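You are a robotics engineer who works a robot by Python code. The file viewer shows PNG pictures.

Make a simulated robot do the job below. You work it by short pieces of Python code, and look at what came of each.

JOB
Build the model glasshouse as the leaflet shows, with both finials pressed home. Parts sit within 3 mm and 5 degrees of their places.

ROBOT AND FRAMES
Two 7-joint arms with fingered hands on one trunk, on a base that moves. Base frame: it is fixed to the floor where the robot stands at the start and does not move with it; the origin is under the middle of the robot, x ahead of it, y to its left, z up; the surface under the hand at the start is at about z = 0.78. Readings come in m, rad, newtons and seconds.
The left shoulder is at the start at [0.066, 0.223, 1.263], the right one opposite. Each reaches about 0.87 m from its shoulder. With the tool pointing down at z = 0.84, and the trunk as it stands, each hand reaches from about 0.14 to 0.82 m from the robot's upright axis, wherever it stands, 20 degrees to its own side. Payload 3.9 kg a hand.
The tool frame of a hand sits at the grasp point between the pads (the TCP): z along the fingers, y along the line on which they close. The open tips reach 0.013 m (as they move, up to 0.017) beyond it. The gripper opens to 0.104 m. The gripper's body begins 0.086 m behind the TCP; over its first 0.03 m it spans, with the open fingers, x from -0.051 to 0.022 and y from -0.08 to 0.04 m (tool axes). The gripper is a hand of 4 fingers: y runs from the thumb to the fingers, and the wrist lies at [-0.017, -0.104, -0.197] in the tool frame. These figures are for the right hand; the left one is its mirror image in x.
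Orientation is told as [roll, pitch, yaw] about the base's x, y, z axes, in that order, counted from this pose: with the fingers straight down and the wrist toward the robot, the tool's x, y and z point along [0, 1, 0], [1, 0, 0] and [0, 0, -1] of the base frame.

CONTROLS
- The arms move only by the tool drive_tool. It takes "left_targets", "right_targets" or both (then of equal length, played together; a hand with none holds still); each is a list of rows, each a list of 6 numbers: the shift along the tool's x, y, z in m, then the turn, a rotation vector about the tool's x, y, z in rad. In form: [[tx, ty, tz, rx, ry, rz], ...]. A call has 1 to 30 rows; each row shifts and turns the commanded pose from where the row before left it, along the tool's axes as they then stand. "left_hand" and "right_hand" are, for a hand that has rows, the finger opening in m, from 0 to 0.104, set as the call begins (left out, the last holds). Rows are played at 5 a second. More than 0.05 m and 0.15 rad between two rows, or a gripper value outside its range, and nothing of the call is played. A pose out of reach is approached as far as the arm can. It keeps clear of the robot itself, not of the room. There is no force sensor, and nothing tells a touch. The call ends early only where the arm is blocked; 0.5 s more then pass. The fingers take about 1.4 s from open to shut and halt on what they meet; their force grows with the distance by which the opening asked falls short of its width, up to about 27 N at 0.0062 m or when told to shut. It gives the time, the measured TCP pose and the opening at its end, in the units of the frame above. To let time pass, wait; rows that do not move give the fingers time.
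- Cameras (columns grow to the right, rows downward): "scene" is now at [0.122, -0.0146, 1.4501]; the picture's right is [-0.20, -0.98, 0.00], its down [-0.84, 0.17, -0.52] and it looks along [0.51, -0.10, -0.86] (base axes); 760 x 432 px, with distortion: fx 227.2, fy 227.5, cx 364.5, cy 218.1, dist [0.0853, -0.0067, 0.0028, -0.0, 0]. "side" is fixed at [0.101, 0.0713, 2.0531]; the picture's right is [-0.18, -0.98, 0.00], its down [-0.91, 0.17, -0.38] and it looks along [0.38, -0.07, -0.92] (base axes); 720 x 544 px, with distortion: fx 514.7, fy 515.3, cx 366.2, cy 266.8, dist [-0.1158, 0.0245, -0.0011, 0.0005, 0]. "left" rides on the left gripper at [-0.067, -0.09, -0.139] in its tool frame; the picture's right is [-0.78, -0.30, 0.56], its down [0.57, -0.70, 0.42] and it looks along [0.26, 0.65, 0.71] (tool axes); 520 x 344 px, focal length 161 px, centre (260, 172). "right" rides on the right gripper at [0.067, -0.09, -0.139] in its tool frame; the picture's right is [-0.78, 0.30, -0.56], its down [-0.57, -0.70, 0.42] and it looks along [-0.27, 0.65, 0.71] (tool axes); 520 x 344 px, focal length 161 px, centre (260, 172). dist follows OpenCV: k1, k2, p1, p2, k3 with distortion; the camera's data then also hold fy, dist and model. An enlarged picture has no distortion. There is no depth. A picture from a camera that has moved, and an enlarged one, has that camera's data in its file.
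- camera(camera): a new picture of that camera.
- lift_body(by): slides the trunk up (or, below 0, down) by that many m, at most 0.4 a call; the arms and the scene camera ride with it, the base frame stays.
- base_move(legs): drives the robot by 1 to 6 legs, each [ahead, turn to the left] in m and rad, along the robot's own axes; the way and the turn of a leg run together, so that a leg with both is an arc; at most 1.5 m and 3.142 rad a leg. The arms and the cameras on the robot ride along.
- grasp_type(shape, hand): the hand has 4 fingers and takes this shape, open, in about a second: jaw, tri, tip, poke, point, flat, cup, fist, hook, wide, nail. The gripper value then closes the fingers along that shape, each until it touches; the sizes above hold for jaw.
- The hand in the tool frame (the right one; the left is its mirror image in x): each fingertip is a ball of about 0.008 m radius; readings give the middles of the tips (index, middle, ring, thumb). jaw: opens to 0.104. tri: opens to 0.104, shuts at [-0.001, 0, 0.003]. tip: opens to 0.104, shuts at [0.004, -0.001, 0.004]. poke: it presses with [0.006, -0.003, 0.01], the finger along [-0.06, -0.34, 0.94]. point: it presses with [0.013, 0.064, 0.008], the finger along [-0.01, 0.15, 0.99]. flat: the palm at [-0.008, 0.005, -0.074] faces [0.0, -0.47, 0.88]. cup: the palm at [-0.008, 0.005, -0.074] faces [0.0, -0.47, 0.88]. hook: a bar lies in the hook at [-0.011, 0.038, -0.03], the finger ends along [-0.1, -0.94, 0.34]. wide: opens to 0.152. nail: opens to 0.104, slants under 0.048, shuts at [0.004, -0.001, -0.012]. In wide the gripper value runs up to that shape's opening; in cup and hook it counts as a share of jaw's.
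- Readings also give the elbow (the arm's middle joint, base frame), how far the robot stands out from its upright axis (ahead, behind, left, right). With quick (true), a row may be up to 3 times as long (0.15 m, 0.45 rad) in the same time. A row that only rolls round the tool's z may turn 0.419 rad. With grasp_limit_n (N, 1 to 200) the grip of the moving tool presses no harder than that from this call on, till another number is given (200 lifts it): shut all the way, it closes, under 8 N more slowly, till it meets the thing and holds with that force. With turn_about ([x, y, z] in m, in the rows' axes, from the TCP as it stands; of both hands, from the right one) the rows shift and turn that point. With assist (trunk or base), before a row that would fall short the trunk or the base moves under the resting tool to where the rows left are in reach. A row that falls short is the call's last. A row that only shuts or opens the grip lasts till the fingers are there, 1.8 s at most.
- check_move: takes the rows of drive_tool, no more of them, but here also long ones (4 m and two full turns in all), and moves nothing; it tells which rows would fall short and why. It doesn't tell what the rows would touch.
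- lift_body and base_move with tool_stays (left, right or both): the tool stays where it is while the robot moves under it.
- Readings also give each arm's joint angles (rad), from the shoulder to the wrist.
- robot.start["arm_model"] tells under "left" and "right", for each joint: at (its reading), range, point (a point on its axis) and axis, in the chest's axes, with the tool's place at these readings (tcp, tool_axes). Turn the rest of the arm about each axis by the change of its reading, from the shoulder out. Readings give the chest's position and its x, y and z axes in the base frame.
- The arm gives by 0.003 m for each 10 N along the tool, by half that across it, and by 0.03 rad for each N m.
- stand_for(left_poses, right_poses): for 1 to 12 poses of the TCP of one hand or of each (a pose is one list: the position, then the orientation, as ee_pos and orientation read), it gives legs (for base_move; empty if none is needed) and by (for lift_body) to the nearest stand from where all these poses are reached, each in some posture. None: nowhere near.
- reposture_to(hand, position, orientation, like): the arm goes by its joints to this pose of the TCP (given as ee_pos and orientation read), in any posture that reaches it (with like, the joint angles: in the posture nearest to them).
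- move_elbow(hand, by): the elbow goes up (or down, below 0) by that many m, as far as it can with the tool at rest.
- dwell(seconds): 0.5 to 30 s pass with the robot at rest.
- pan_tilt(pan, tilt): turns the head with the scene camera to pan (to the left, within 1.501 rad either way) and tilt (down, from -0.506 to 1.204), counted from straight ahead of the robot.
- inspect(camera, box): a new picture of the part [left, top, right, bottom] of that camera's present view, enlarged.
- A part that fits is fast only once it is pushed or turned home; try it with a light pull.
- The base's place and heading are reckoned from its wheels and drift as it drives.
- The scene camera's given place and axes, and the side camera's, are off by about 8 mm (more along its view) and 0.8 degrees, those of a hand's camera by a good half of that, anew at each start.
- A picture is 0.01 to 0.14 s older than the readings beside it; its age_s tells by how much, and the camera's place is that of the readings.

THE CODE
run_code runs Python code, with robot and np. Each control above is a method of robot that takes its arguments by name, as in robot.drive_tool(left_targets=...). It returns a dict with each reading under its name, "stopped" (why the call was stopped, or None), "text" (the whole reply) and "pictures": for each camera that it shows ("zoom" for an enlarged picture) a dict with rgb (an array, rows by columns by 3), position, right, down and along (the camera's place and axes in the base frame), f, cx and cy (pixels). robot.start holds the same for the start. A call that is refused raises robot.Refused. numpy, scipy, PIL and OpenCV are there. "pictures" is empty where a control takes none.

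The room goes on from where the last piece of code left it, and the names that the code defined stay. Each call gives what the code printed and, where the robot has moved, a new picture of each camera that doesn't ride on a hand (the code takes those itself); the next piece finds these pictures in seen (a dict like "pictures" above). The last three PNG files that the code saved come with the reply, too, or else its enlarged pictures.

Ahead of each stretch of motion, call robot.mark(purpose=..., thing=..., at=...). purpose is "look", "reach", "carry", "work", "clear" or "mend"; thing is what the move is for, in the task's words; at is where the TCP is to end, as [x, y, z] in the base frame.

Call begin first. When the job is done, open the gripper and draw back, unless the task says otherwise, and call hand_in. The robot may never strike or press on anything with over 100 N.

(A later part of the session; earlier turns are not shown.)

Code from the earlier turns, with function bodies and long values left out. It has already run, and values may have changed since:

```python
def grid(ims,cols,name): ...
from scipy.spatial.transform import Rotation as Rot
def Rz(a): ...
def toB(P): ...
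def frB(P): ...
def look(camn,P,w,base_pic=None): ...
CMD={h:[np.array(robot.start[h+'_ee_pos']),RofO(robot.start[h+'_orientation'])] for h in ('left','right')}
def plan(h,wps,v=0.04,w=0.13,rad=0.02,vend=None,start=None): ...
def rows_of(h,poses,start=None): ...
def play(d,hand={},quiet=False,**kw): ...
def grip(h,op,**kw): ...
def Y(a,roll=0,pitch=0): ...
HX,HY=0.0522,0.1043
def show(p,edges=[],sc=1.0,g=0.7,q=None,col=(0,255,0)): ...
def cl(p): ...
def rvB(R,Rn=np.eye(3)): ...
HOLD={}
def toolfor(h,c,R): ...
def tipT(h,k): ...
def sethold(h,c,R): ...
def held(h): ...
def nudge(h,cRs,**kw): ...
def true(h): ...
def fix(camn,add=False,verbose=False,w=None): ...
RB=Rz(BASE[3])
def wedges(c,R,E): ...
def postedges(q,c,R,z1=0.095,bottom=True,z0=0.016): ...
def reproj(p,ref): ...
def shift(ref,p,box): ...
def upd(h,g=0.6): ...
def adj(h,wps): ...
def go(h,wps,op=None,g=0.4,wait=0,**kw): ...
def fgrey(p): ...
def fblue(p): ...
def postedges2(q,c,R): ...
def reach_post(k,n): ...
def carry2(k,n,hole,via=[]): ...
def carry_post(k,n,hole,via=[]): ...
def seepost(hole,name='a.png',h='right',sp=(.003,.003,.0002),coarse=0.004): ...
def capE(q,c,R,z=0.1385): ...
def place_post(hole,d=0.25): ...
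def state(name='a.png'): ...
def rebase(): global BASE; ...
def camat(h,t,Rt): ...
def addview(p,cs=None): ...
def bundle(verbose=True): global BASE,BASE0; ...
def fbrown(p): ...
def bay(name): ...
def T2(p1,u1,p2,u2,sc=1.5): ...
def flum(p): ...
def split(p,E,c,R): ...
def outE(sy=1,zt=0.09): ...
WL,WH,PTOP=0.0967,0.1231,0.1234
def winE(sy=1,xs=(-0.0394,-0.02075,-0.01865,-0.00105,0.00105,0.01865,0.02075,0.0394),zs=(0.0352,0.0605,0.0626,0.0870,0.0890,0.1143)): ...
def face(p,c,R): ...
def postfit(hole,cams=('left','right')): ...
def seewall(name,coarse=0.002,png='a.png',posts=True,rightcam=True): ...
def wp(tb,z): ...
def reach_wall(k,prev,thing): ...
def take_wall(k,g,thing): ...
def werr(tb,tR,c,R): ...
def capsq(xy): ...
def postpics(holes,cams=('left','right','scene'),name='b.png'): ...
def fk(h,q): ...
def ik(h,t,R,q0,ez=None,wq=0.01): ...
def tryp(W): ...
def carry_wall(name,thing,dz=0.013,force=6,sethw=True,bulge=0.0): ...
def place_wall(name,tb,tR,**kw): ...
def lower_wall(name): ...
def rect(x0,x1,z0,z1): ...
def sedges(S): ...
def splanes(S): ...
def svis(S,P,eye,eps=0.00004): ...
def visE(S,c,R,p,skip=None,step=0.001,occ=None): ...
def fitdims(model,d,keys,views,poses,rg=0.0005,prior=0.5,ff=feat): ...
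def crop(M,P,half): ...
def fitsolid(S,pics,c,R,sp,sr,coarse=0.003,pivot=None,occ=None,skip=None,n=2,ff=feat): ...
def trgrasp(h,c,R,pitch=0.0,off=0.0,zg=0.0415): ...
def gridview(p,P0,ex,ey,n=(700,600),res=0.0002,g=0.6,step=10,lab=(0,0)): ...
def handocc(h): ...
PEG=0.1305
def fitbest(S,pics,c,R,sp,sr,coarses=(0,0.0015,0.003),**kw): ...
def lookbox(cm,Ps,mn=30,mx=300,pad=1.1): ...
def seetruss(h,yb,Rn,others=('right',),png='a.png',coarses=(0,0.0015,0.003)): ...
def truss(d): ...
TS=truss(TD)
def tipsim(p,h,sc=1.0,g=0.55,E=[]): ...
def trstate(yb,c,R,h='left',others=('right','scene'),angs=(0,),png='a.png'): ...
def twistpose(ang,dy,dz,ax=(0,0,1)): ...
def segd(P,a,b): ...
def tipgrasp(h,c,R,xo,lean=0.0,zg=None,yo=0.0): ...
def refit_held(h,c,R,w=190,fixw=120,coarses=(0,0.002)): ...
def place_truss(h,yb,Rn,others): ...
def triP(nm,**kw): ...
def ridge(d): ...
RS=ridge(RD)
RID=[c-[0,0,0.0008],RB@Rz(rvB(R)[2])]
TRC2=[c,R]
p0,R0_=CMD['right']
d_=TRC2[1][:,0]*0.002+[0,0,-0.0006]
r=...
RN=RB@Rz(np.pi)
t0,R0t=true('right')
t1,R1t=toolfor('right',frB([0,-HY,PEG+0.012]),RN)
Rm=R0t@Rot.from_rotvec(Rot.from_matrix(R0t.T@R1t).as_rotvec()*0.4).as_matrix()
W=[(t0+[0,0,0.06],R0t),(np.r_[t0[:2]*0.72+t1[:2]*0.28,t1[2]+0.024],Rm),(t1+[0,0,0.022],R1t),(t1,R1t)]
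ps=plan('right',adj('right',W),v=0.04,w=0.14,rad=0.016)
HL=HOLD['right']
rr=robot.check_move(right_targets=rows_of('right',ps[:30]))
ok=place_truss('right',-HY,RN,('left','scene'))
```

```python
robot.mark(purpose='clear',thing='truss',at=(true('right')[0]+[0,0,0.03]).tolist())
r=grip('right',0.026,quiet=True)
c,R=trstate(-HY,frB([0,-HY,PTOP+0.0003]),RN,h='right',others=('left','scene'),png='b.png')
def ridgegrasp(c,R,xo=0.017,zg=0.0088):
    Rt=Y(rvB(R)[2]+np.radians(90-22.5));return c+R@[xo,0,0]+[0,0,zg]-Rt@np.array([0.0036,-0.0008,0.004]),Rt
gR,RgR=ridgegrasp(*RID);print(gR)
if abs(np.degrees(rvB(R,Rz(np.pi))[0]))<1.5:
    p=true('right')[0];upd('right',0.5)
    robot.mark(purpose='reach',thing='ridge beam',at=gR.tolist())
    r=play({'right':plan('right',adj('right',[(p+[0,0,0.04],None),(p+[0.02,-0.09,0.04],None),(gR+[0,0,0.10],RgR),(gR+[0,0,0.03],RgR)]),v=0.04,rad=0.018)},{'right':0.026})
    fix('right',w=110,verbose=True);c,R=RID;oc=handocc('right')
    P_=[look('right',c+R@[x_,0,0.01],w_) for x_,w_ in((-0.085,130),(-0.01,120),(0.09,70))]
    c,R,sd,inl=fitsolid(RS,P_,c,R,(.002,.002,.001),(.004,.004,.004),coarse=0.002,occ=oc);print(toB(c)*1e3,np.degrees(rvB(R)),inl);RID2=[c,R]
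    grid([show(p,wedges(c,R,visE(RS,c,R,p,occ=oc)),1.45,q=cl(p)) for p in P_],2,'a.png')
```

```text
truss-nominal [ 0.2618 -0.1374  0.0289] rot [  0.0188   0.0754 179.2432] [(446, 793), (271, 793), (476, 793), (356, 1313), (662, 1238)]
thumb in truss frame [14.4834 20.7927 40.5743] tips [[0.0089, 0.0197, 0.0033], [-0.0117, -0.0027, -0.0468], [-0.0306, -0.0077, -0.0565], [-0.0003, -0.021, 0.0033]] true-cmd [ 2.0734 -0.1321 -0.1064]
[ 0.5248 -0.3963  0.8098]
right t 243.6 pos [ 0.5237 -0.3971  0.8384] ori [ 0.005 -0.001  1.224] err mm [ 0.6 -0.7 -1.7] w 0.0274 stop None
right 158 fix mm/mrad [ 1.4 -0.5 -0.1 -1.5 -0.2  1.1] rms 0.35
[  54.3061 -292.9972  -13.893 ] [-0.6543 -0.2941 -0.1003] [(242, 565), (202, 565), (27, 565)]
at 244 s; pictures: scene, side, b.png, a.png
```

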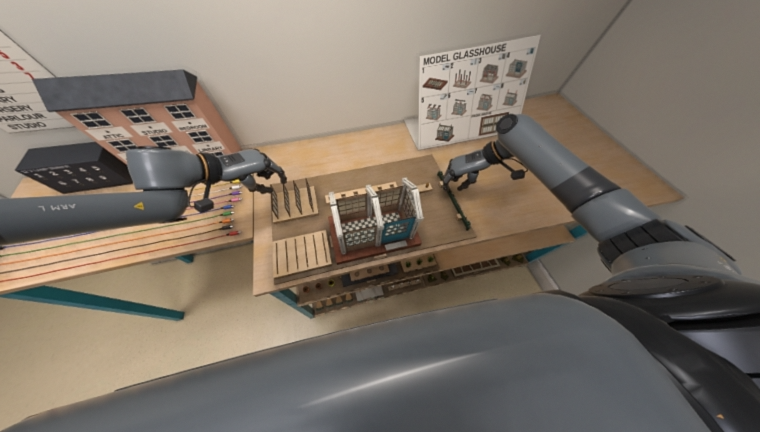

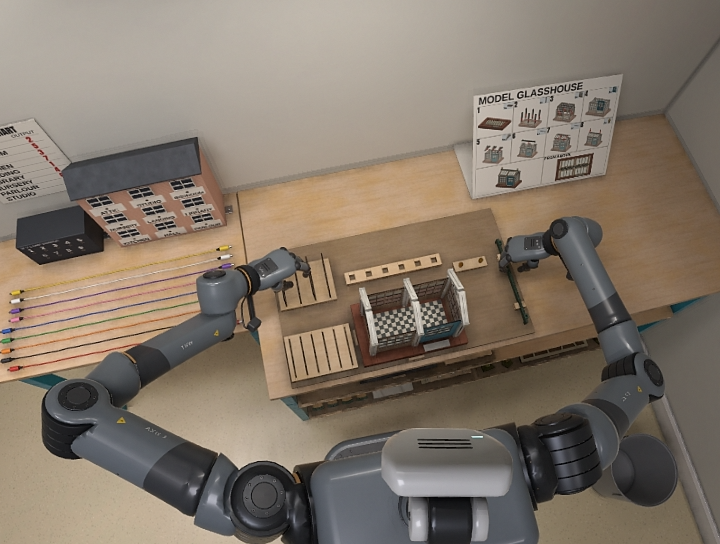

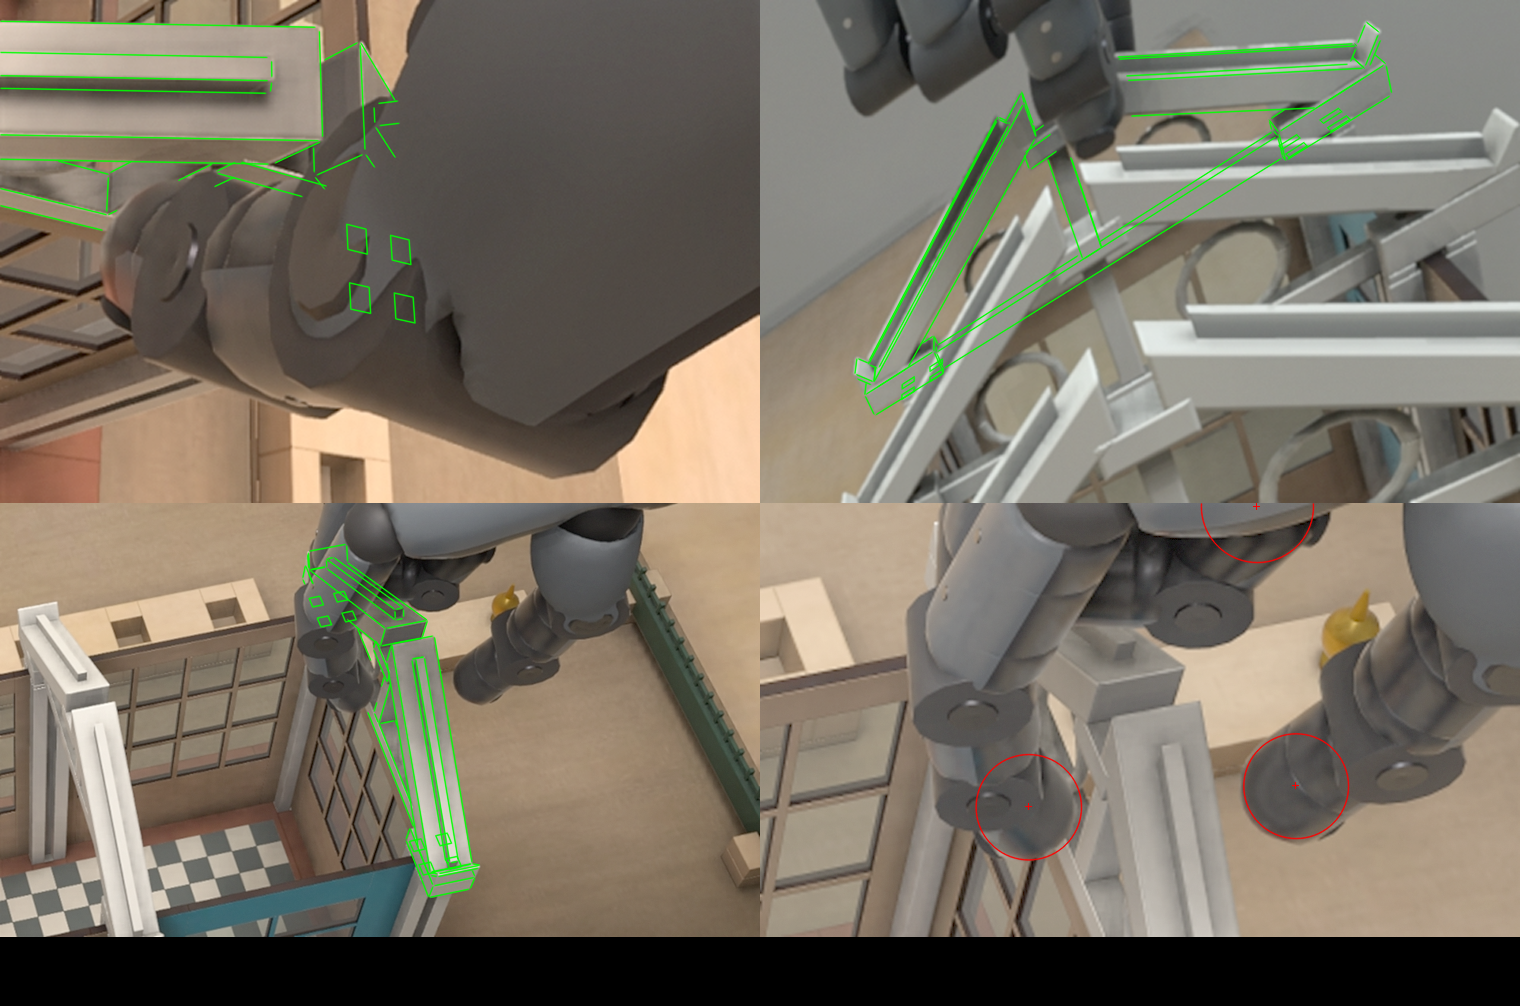

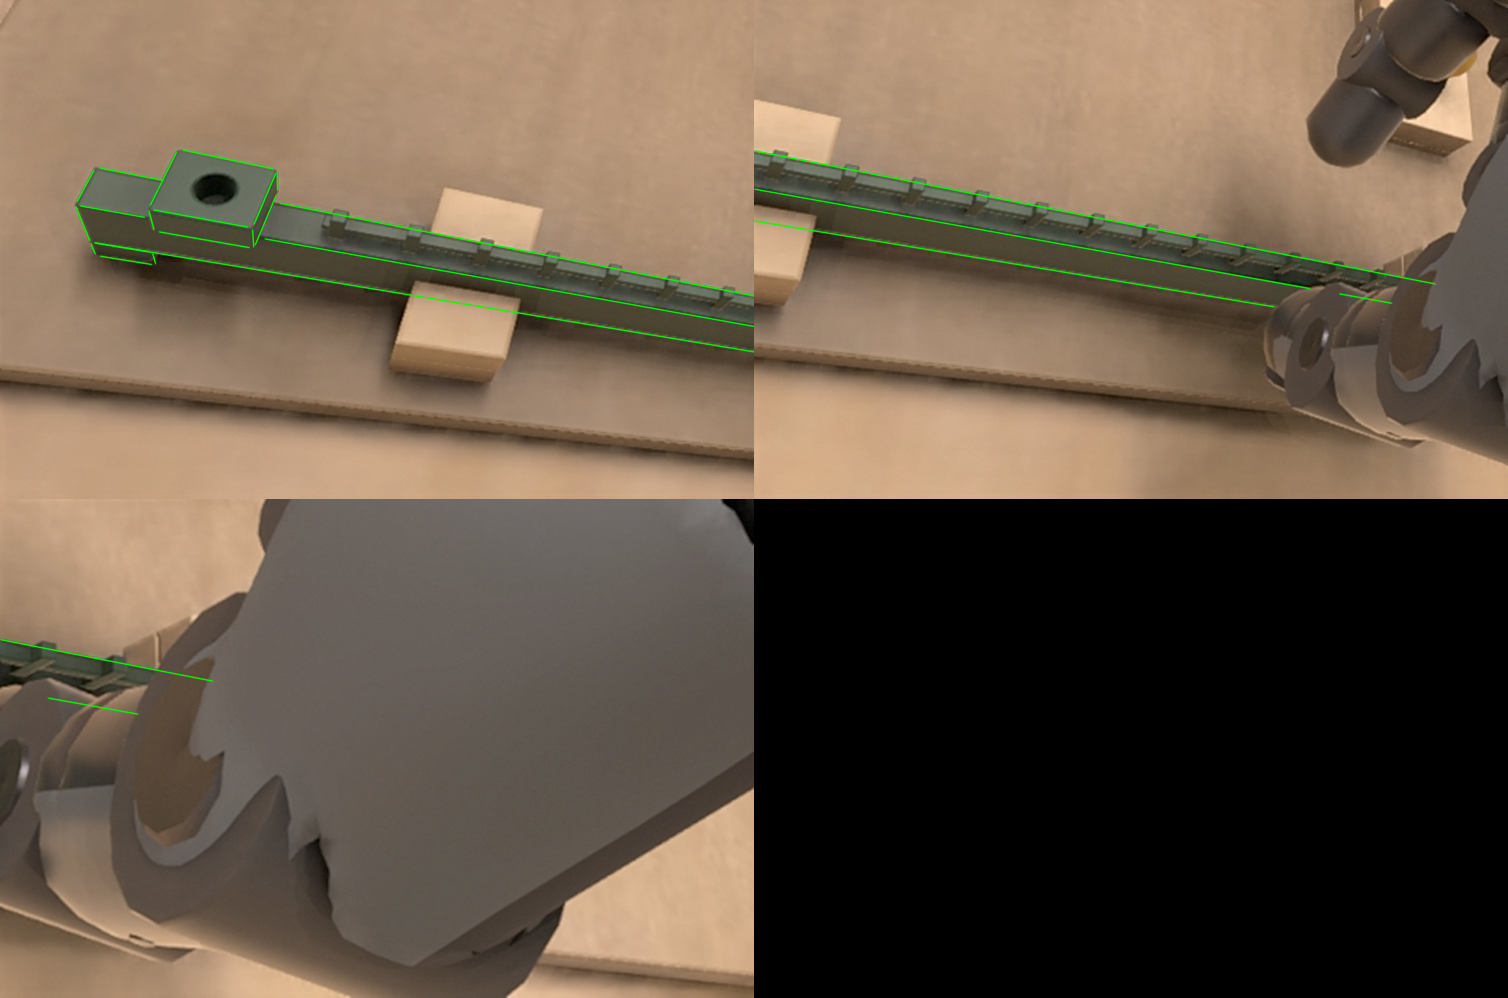

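```python
fix('left',w=110);fix('side');fix('scene')
def otherocc(poses,S):
    def occ(W,q):
        ok=np.ones(len(W),bool)
        for c,R in poses: ok&=svis(S,(W-c)@R,R.T@(q['position']-c))
        return ok
    return occ
TRP={}
for yb in (HY,0,-HY):
    c,R=frB([0,yb,PTOP+0.0003]),RB
    oc=otherocc([(frB([0,y_,PTOP]),RB) for y_ in(HY,0,-HY) if y_!=yb],TS)
    P_=[lookbox(o_,[c+R@v_ for v_ in([-.07,0,0],[.07,0,0],[-.07,0,.012],[.07,0,.012],[0,0,.052])]) for o_ in('left','scene','side')]+[look('left',c+[0,0,0.04],40)]
    c,R,sd,inl=fitsolid(TS,P_,c,R,(.001,.001,.001),(.02,.01,.02),coarse=0.001,occ=oc);TRP[yb]=(c,R)
    print((toB(c)-[0,yb,PTOP])*1e3,np.degrees(rvB(R)),'notch',(toB(c+R@[0,0,0.05])-[0,yb,PTOP])*1e3,inl)
def notchpics(name='a.png',extra=None):
    ims=[]
    for yb in(HY,0,-HY):
        p=look('left',frB([0,yb,PTOP+0.052]),20 if yb>0 else 15)
        ims.append(gridview(p,frB([0,yb+0.007,PTOP+0.052]),-RB[:,0],-RB[:,2],n=(500,600),res=0.00005,step=2,lab=(0,52)))
    grid(ims,3,name)
notchpics()
```

```text
[ 0.1695 -0.4437  0.6041] [-0.0379  0.1526  0.0016] notch [ 0.3027 -0.4106 50.6039] [(521, 1424), (935, 1065), (254, 1184), (172, 1424)]
[0.1314 0.5955 1.0183] [-0.1672 -0.1295 -0.0017] notch [ 0.0183  0.7415 51.0179] [(497, 1297), (508, 1310), (801, 1297), (225, 1297)]
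[0.0271 0.1264 0.6234] [-0.1161  0.1268 -0.6063] notch [ 0.1383  0.2271 50.6232] [(345, 1184), (861, 1421), (1027, 1362), (261, 1184)]
at 244 s; pictures: a.png
```

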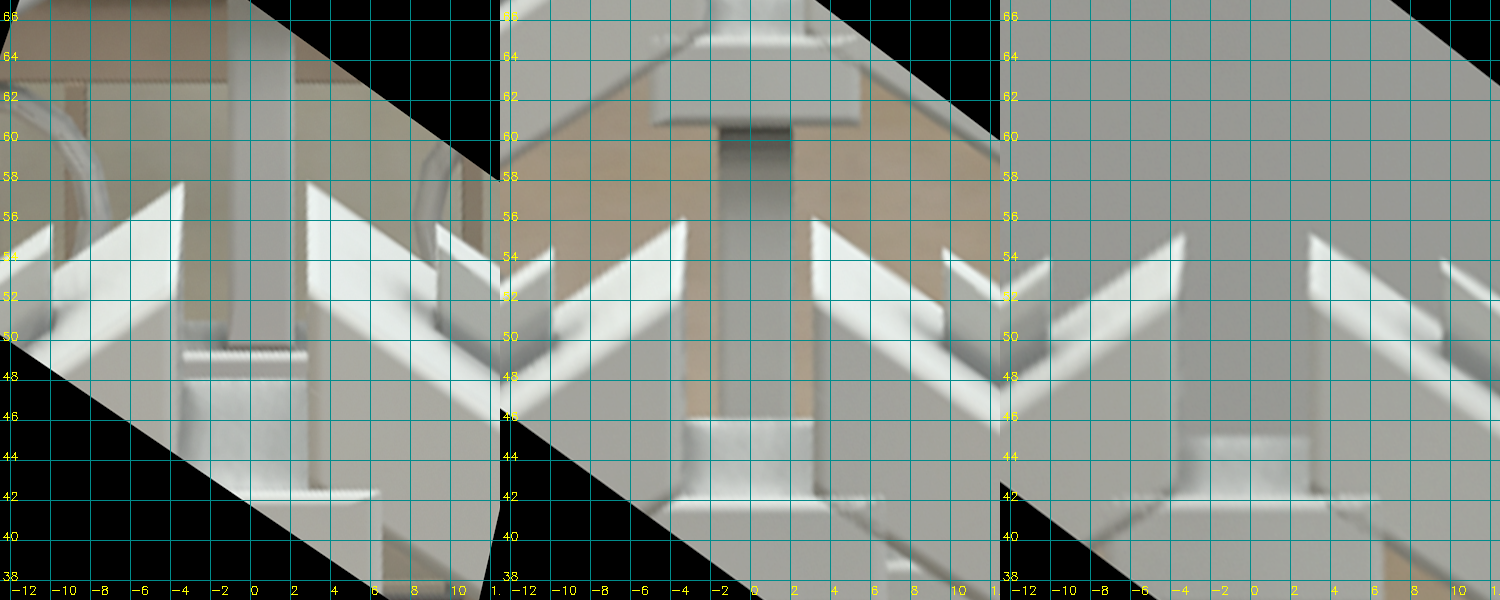

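```python
cR_,RR_=RID[0].copy(),RID[1];cR_[:2]=RID2[0][:2];cR_[2]+=0.0004
gR,RgR=ridgegrasp(cR_,RR_,zg=0.0082)
upd('right',0.8)
r=go('right',[(gR+[0,0,0.012],RgR),(gR,RgR)],op=0.018,v=0.01,w=0.05,rad=0.004,quiet=True,g=0)
fix('right',w=110)
tp=np.array([RR_.T@(tipT('right',k)-cR_)*1e3 for k in(0,3)]);print('tips in ridge frame',np.round(tp,1))
def seeridge_own(c,R,coarses=(0,0.0015),sp=(.002,.002,.002),sr=(.05,.01,.02),extra=[]):
    oc=handocc('right');P_=[look('right',c+R@[x_,0,0.01],w_) for x_,w_ in((-0.095,100),(-0.04,110))]+extra
    c,R,sd,inl=fitbest(RS,P_,c,R,sp,sr,coarses=coarses,occ=oc,pivot=(0.017,0,0.008));sethold('right',c,R)
    print(toB(c)*1e3,np.degrees(rvB(R)),inl,'tips',np.round([R.T@(tipT('right',k)-c)*1e3 for k in(0,3)],1).tolist())
    grid([show(p,wedges(c,R,visE(RS,c,R,p,occ=oc)),760/p['rgb'].shape[1],q=cl(p)) for p in P_],2,'a.png');return c,R
if abs(tp[:,2].mean()-8.2)<2 and abs(tp[:,0].mean()-17)<2.2:
    r=grip('right',0.0,grasp_limit_n=7);print(r['right_fingertips']);fix('right',w=110)
    c,R=seeridge_own(cR_,RR_,extra=[look('scene',cR_+RR_@[x_,0,0.01],50) for x_ in(-0.08,0.08)])
```

```text
tips in ridge frame [[ 19.5  18.1   8.1]
 [ 13.8 -15.4   9.4]]
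right t 246.2 pos [ 0.5236 -0.3975  0.8106] ori [-0.004  0.001  1.223] err mm [ 0.9 -1.5  0.1] w 0.0015 stop None
[[0.0074, 0.0067, 0.0039], [-0.0114, -0.0036, -0.0471], [-0.0301, -0.0071, -0.0553], [-0.001, -0.009, 0.0033]]
[  54.402  -292.6225  -14.0714] [-4.3813 -0.0785  0.0601] [(173, 518), (249, 518), (236, 802), (144, 802)] tips [[15.8, 7.4, 8.7], [17.6, -10.3, 8.0]]
at 246 s; pictures: scene, side, a.png
```

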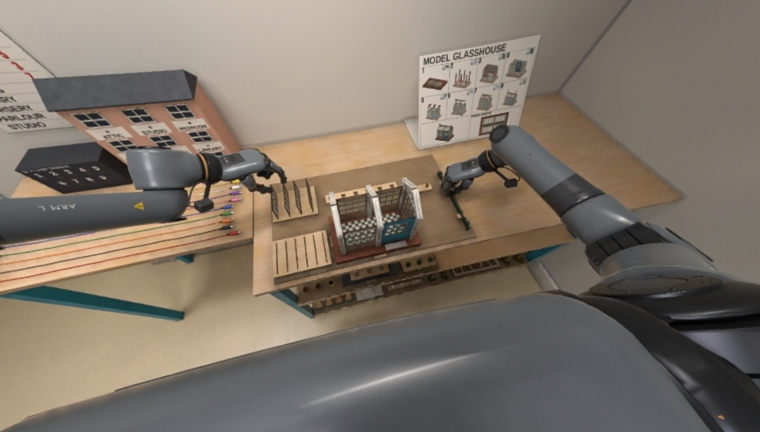

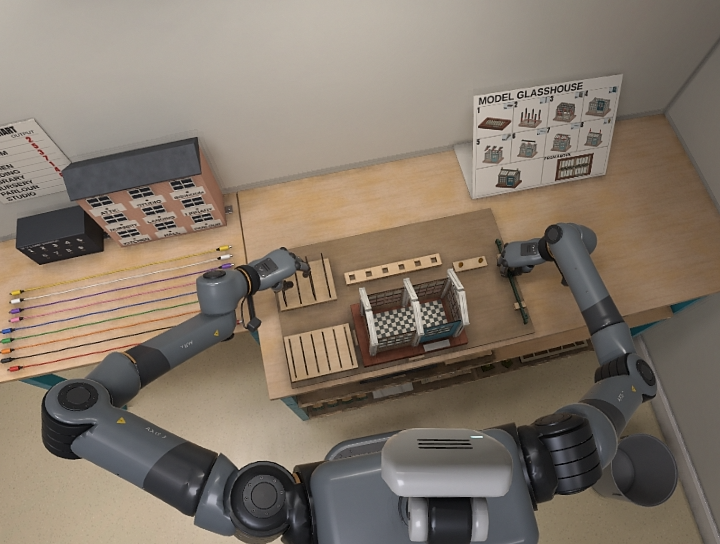

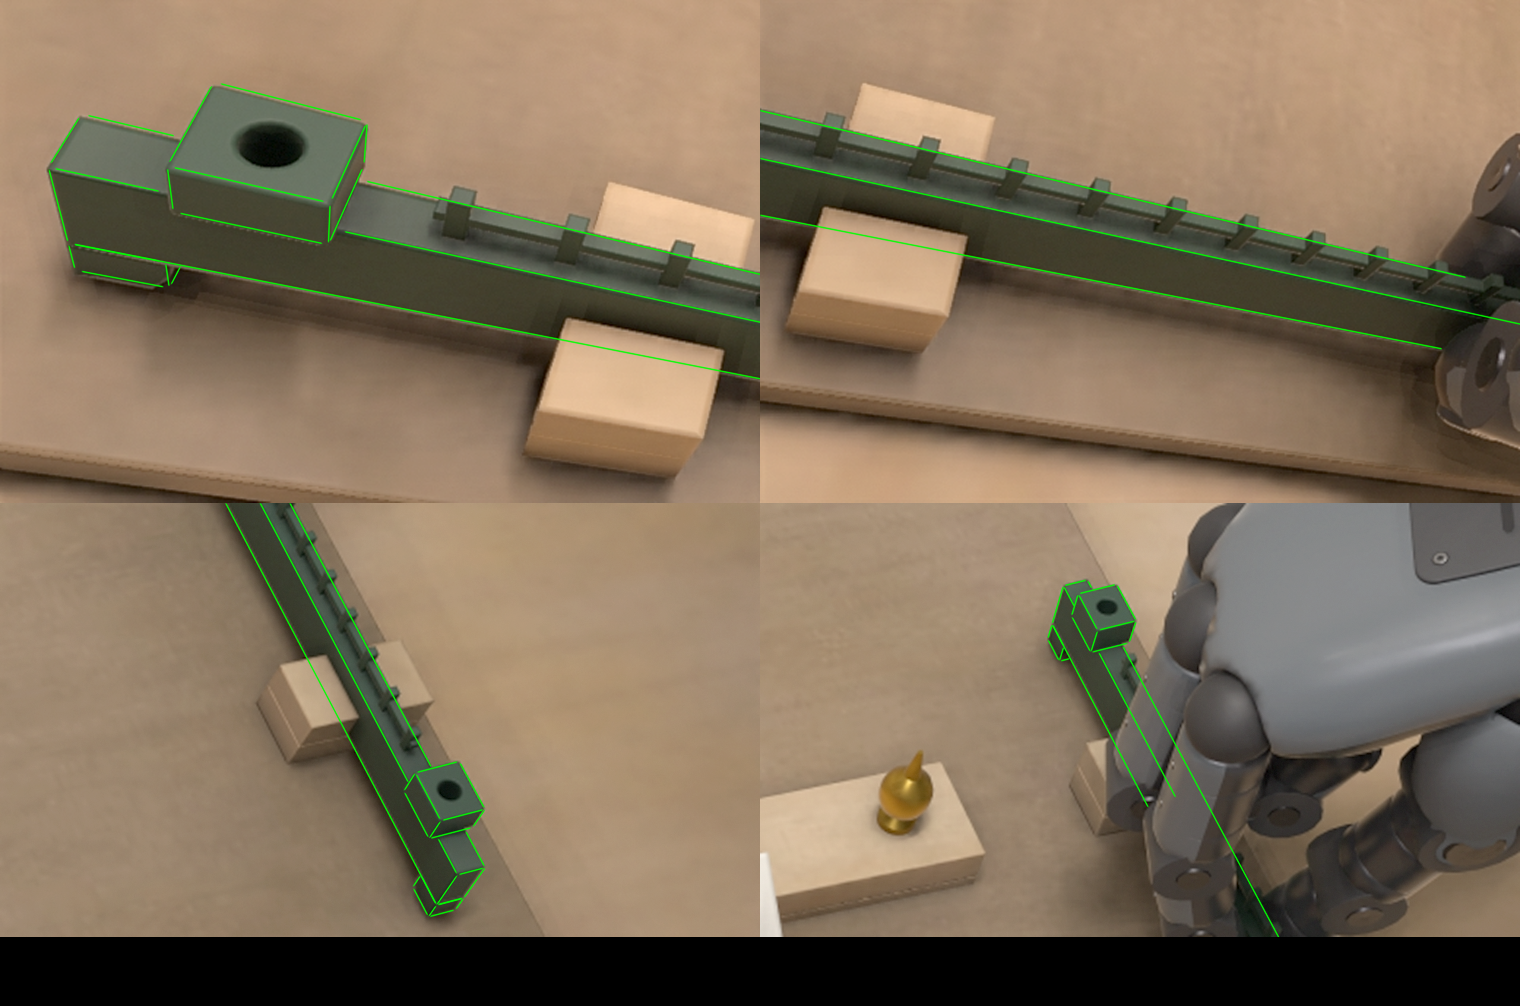

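```python
RRN=RB@Rz(-np.pi/2);ZSEAT=PTOP+0.0418;ZAP=PTOP+0.0524
c,R=held('right');sethold('right',c+R@[0,-0.0008,0],R@Rot.from_rotvec([np.radians(3),0,np.radians(3)]).as_matrix())
t0,R0t=true('right');upd('right',0.5)
t1,R1t=toolfor('right',frB([0,0,ZAP+0.024]),RRN)
Rm=R0t@Rot.from_rotvec(Rot.from_matrix(R0t.T@R1t).as_rotvec()*0.3).as_matrix()
W=[(t0+[0,0,0.07],R0t),(np.r_[t0[:2]*0.85+t1[:2]*0.15,t1[2]+0.022],Rm),(t1+[0,0,0.02],R1t),(t1,R1t)]
ps=[(CMD['right'][0]+[0,0,0.004],CMD['right'][1])];ps+=plan('right',adj('right',W),v=0.036,w=0.12,rad=0.016,start=ps[0])
HL=HOLD['right']
print(np.array([np.round(np.r_[toB(p_+Q@HL[0]+Q@HL[1]@[-0.12,0,0]),toB(p_+Q@HL[0]+Q@HL[1]@[0.12,0,0])]*1e3) for p_,Q in ps]))
rr=robot.check_move(right_targets=rows_of('right',ps[:30]));print(len(ps),rr['text'][:80])
def seeridge(coarses=(0,0.002),wide=False,png='a.png'):
    fix('right');fix('left',w=110);fix('scene');c,R=held('right');oh=handocc('right');ot=otherocc(list(TRP.values()),TS)
    oc=lambda W,q: oh(W,q)&ot(W,q)
    k=1.5 if wide else 1
    P_=[look('right',c+R@[-0.095,0,0.005],100*k),look('right',c+R@[-0.03,0,0.005],110*k),look('left',c+R@[-0.09,0,0.005],40*k),look('left',c+R@[0.03,0,0.005],36*k),look('scene',c+R@[-0.085,0,0.005],50*k),look('scene',c+R@[0.085,0,0.005],50*k)]
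    c,R,sd,inl=fitbest(RS,P_,c,R,(.001,.001,.001),(.05,.05,.03),coarses=coarses,occ=oc,pivot=(0.017,0,0.008));sethold('right',c,R)
    e=np.array([toB(c+R@[-yb,0,0])-[0,yb,ZAP] for yb in(HY,0,-HY)])
    print('bottom-apex L,M,R',np.round(e*1e3,2).tolist(),'rot',np.round(np.degrees(Rot.from_matrix(RB.T@R@RRN.T@RB).as_rotvec()),2),inl)
    print('tips',np.round([R.T@(tipT('right',k_)-c)*1e3 for k_ in(0,3)],1).tolist(),'true-cmd',np.round((true('right')[0]-CMD['right'][0])*1e3,2))
    grid([show(p,wedges(c,R,visE(RS,c,R,p,occ=oc)),760/p['rgb'].shape[1],q=cl(p)) for p in P_],2,png);return c,R,e
if 'every row' in rr['text']:
    robot.mark(purpose='carry',thing='ridge beam',at=toolfor('right',frB([0,0,ZSEAT]),RRN)[0].tolist())
    play({'right':ps})
    c,R,e=seeridge(coarses=(0,0.003,0.008),wide=True)
```

```text
[[ -67. -299.   -9.  173. -287.  -10.]
 [ -67. -299.    5.  173. -287.    4.]
 [ -67. -299.   32.  173. -287.   32.]
 [ -68. -292.   67.  172. -287.   66.]
 [ -70. -270.  100.  170. -289.  100.]
 [ -70. -248.  134.  166. -290.  134.]
 [ -69. -226.  167.  162. -292.  168.]
 [ -67. -205.  201.  156. -293.  202.]
 [ -65. -177.  222.  148. -288.  223.]
 [ -63. -140.  221.  136. -275.  223.]
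 [ -59. -103.  221.  122. -260.  223.]
 [ -55.  -68.  221.  108. -245.  222.]
 [ -48.  -34.  221.   92. -229.  222.]
 [ -41.   -2.  220.   76. -211.  222.]
 [ -33.   29.  220.   59. -193.  222.]
 [ -24.   58.  220.   42. -173.  221.]
 [ -15.   85.  220.   24. -152.  221.]
 [  -6.  110.  220.    6. -130.  221.]
 [  -1.  120.  211.   -2. -120.  212.]
 [  -1.  120.  200.   -2. -120.  201.]]
20 every row is in reach
right fingertips at the last pose, as now bent (base frame
right t 251.1 pos [ 0.4349 -0.1261  1.0241] ori [ 0.003 -0.026 -0.4  ] err mm [-0.3 -0.4 -0.4] w 0.0006 stop None
scene 24 fix mm/mrad [ 0.  -0.   0.  -0.2 -0.2 -0.3] rms 0.24
bottom-apex L,M,R [[-2.34, -0.59, 18.96], [-1.37, -0.53, 22.32], [-0.39, -0.47, 25.67]] rot [-1.85  1.42  0.51] [(151, 523), (210, 523), (129, 466), (269, 466), (184, 810), (66, 810)]
tips [[17.3, 7.9, 9.4], [15.4, -11.2, 9.7]] true-cmd [-0.32 -0.14 -0.89]
at 251 s; pictures: scene, side, a.png
```

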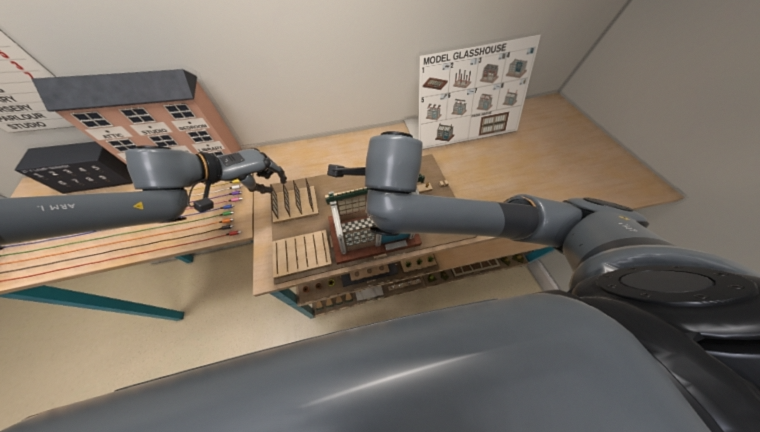

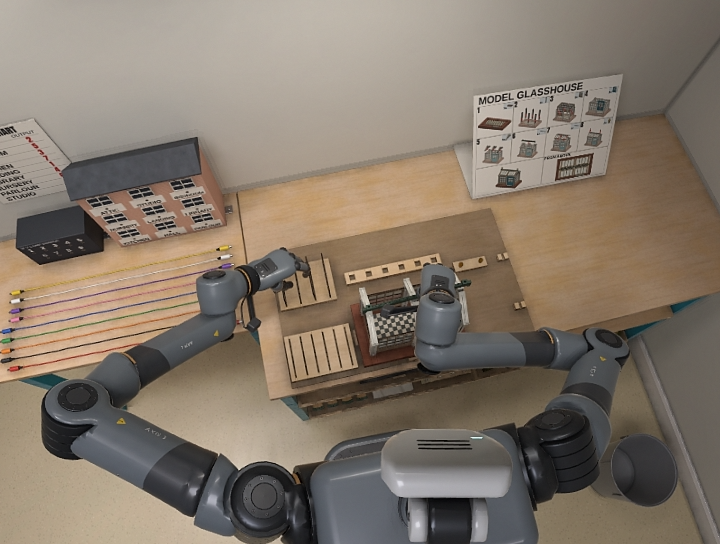

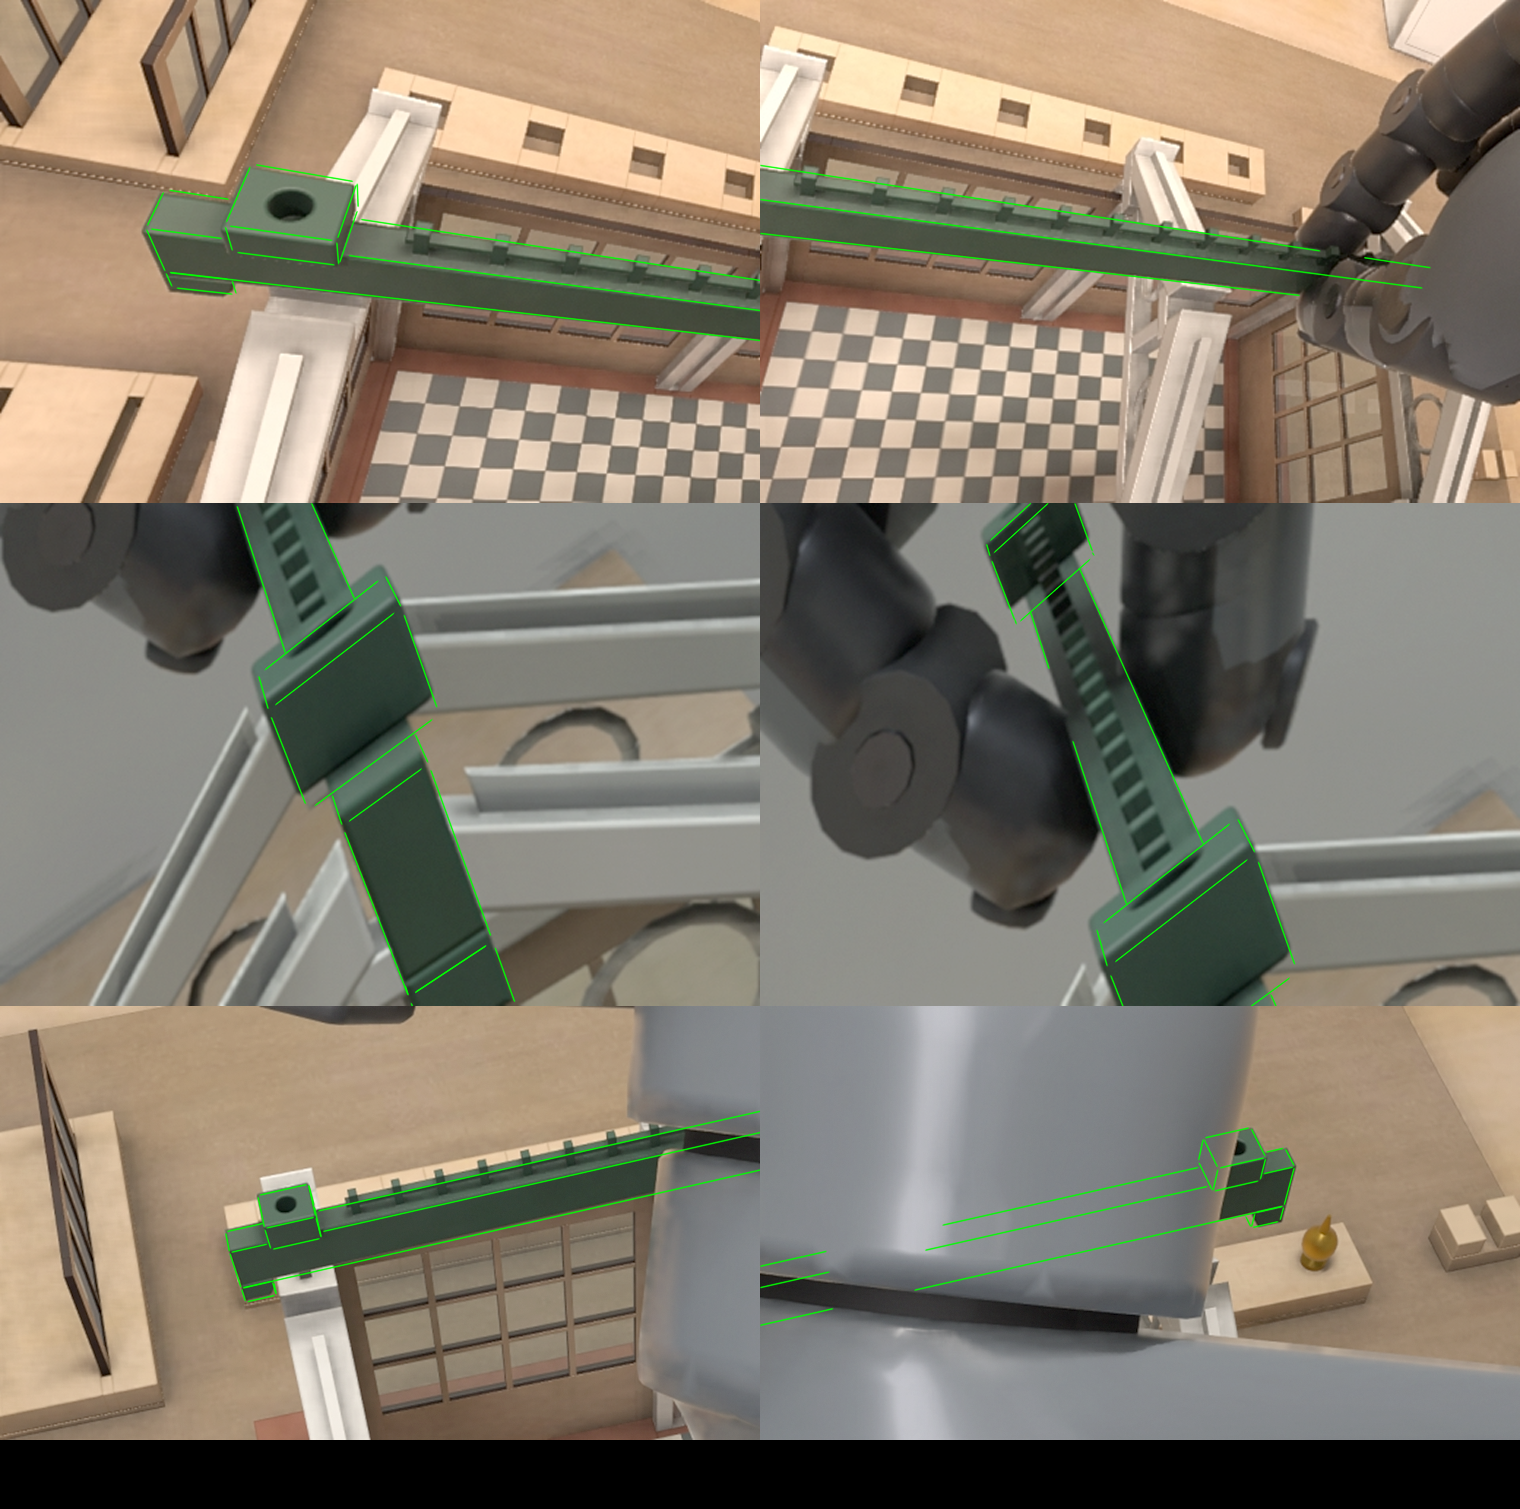

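```python
def ridgepose(zL,tilt=-1.2,xL=0.0003,xR=0.0003,y=-0.0001,roll=0.0):
    """zL: beam bottom over the apex at the left truss; tilt<0: left end low"""
    R=RB@Rz((xR-xL)/(2*HY))@Rot.from_rotvec([np.radians(tilt),np.radians(roll),0]).as_matrix()@Rz(-np.pi/2)
    return frB([xL,y+HY,ZAP+zL])+R@[HY,0,0],R
r=nudge('right',[ridgepose(0.008),ridgepose(0.0025)],v=0.004,w=0.04,rad=0.001)
c,R,e=seeridge()
def endpics(c,R,name='b.png'):
    ims=[]
    p=look('left',c+R@[-0.112,0,0.003],24);ims.append(gridview(p,frB([0,0.1197,ZAP+0.004]),-RB[:,0],-RB[:,2],n=(500,700),res=0.00005,step=2,lab=(0,4),g=0.5))
    ims.append(gridview(p,frB([0,0.1115,ZAP+0.004]),-RB[:,0],-RB[:,2],n=(500,700),res=0.00005,step=2,lab=(0,4),g=0.5))
    p=look('left',c+R@[0.099,0,0.018],14);ims.append(gridview(p,frB([0,-0.099,ZAP+0.018]),-RB[:,0],-RB[:,2],n=(500,700),res=0.00005,step=2,lab=(0,18),g=0.5))
    grid(ims,3,name)
endpics(c,R)
```

```text
right t 252.8 pos [ 0.4368 -0.1249  1.0057] ori [ 0.019 -0.038 -0.415] err mm [ 0.4  0.5 -0.9] w 0.0009 stop None
scene 21 fix mm/mrad [ 0.   0.  -0.  -0.4  0.2  0.2] rms 0.24
bottom-apex L,M,R [[8.34, -1.09, 5.03], [1.86, -0.89, 5.73], [-4.62, -0.68, 6.44]] rot [-0.34  1.5  -3.55] [(181, 521), (207, 521), (68, 702), (173, 702), (114, 807), (76, 807)]
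tips [[16.7, 8.1, 8.8], [16.0, -11.1, 8.7]] true-cmd [ 0.69 -0.96 -0.83]
at 253 s; pictures: scene, side, a.png, b.png
```

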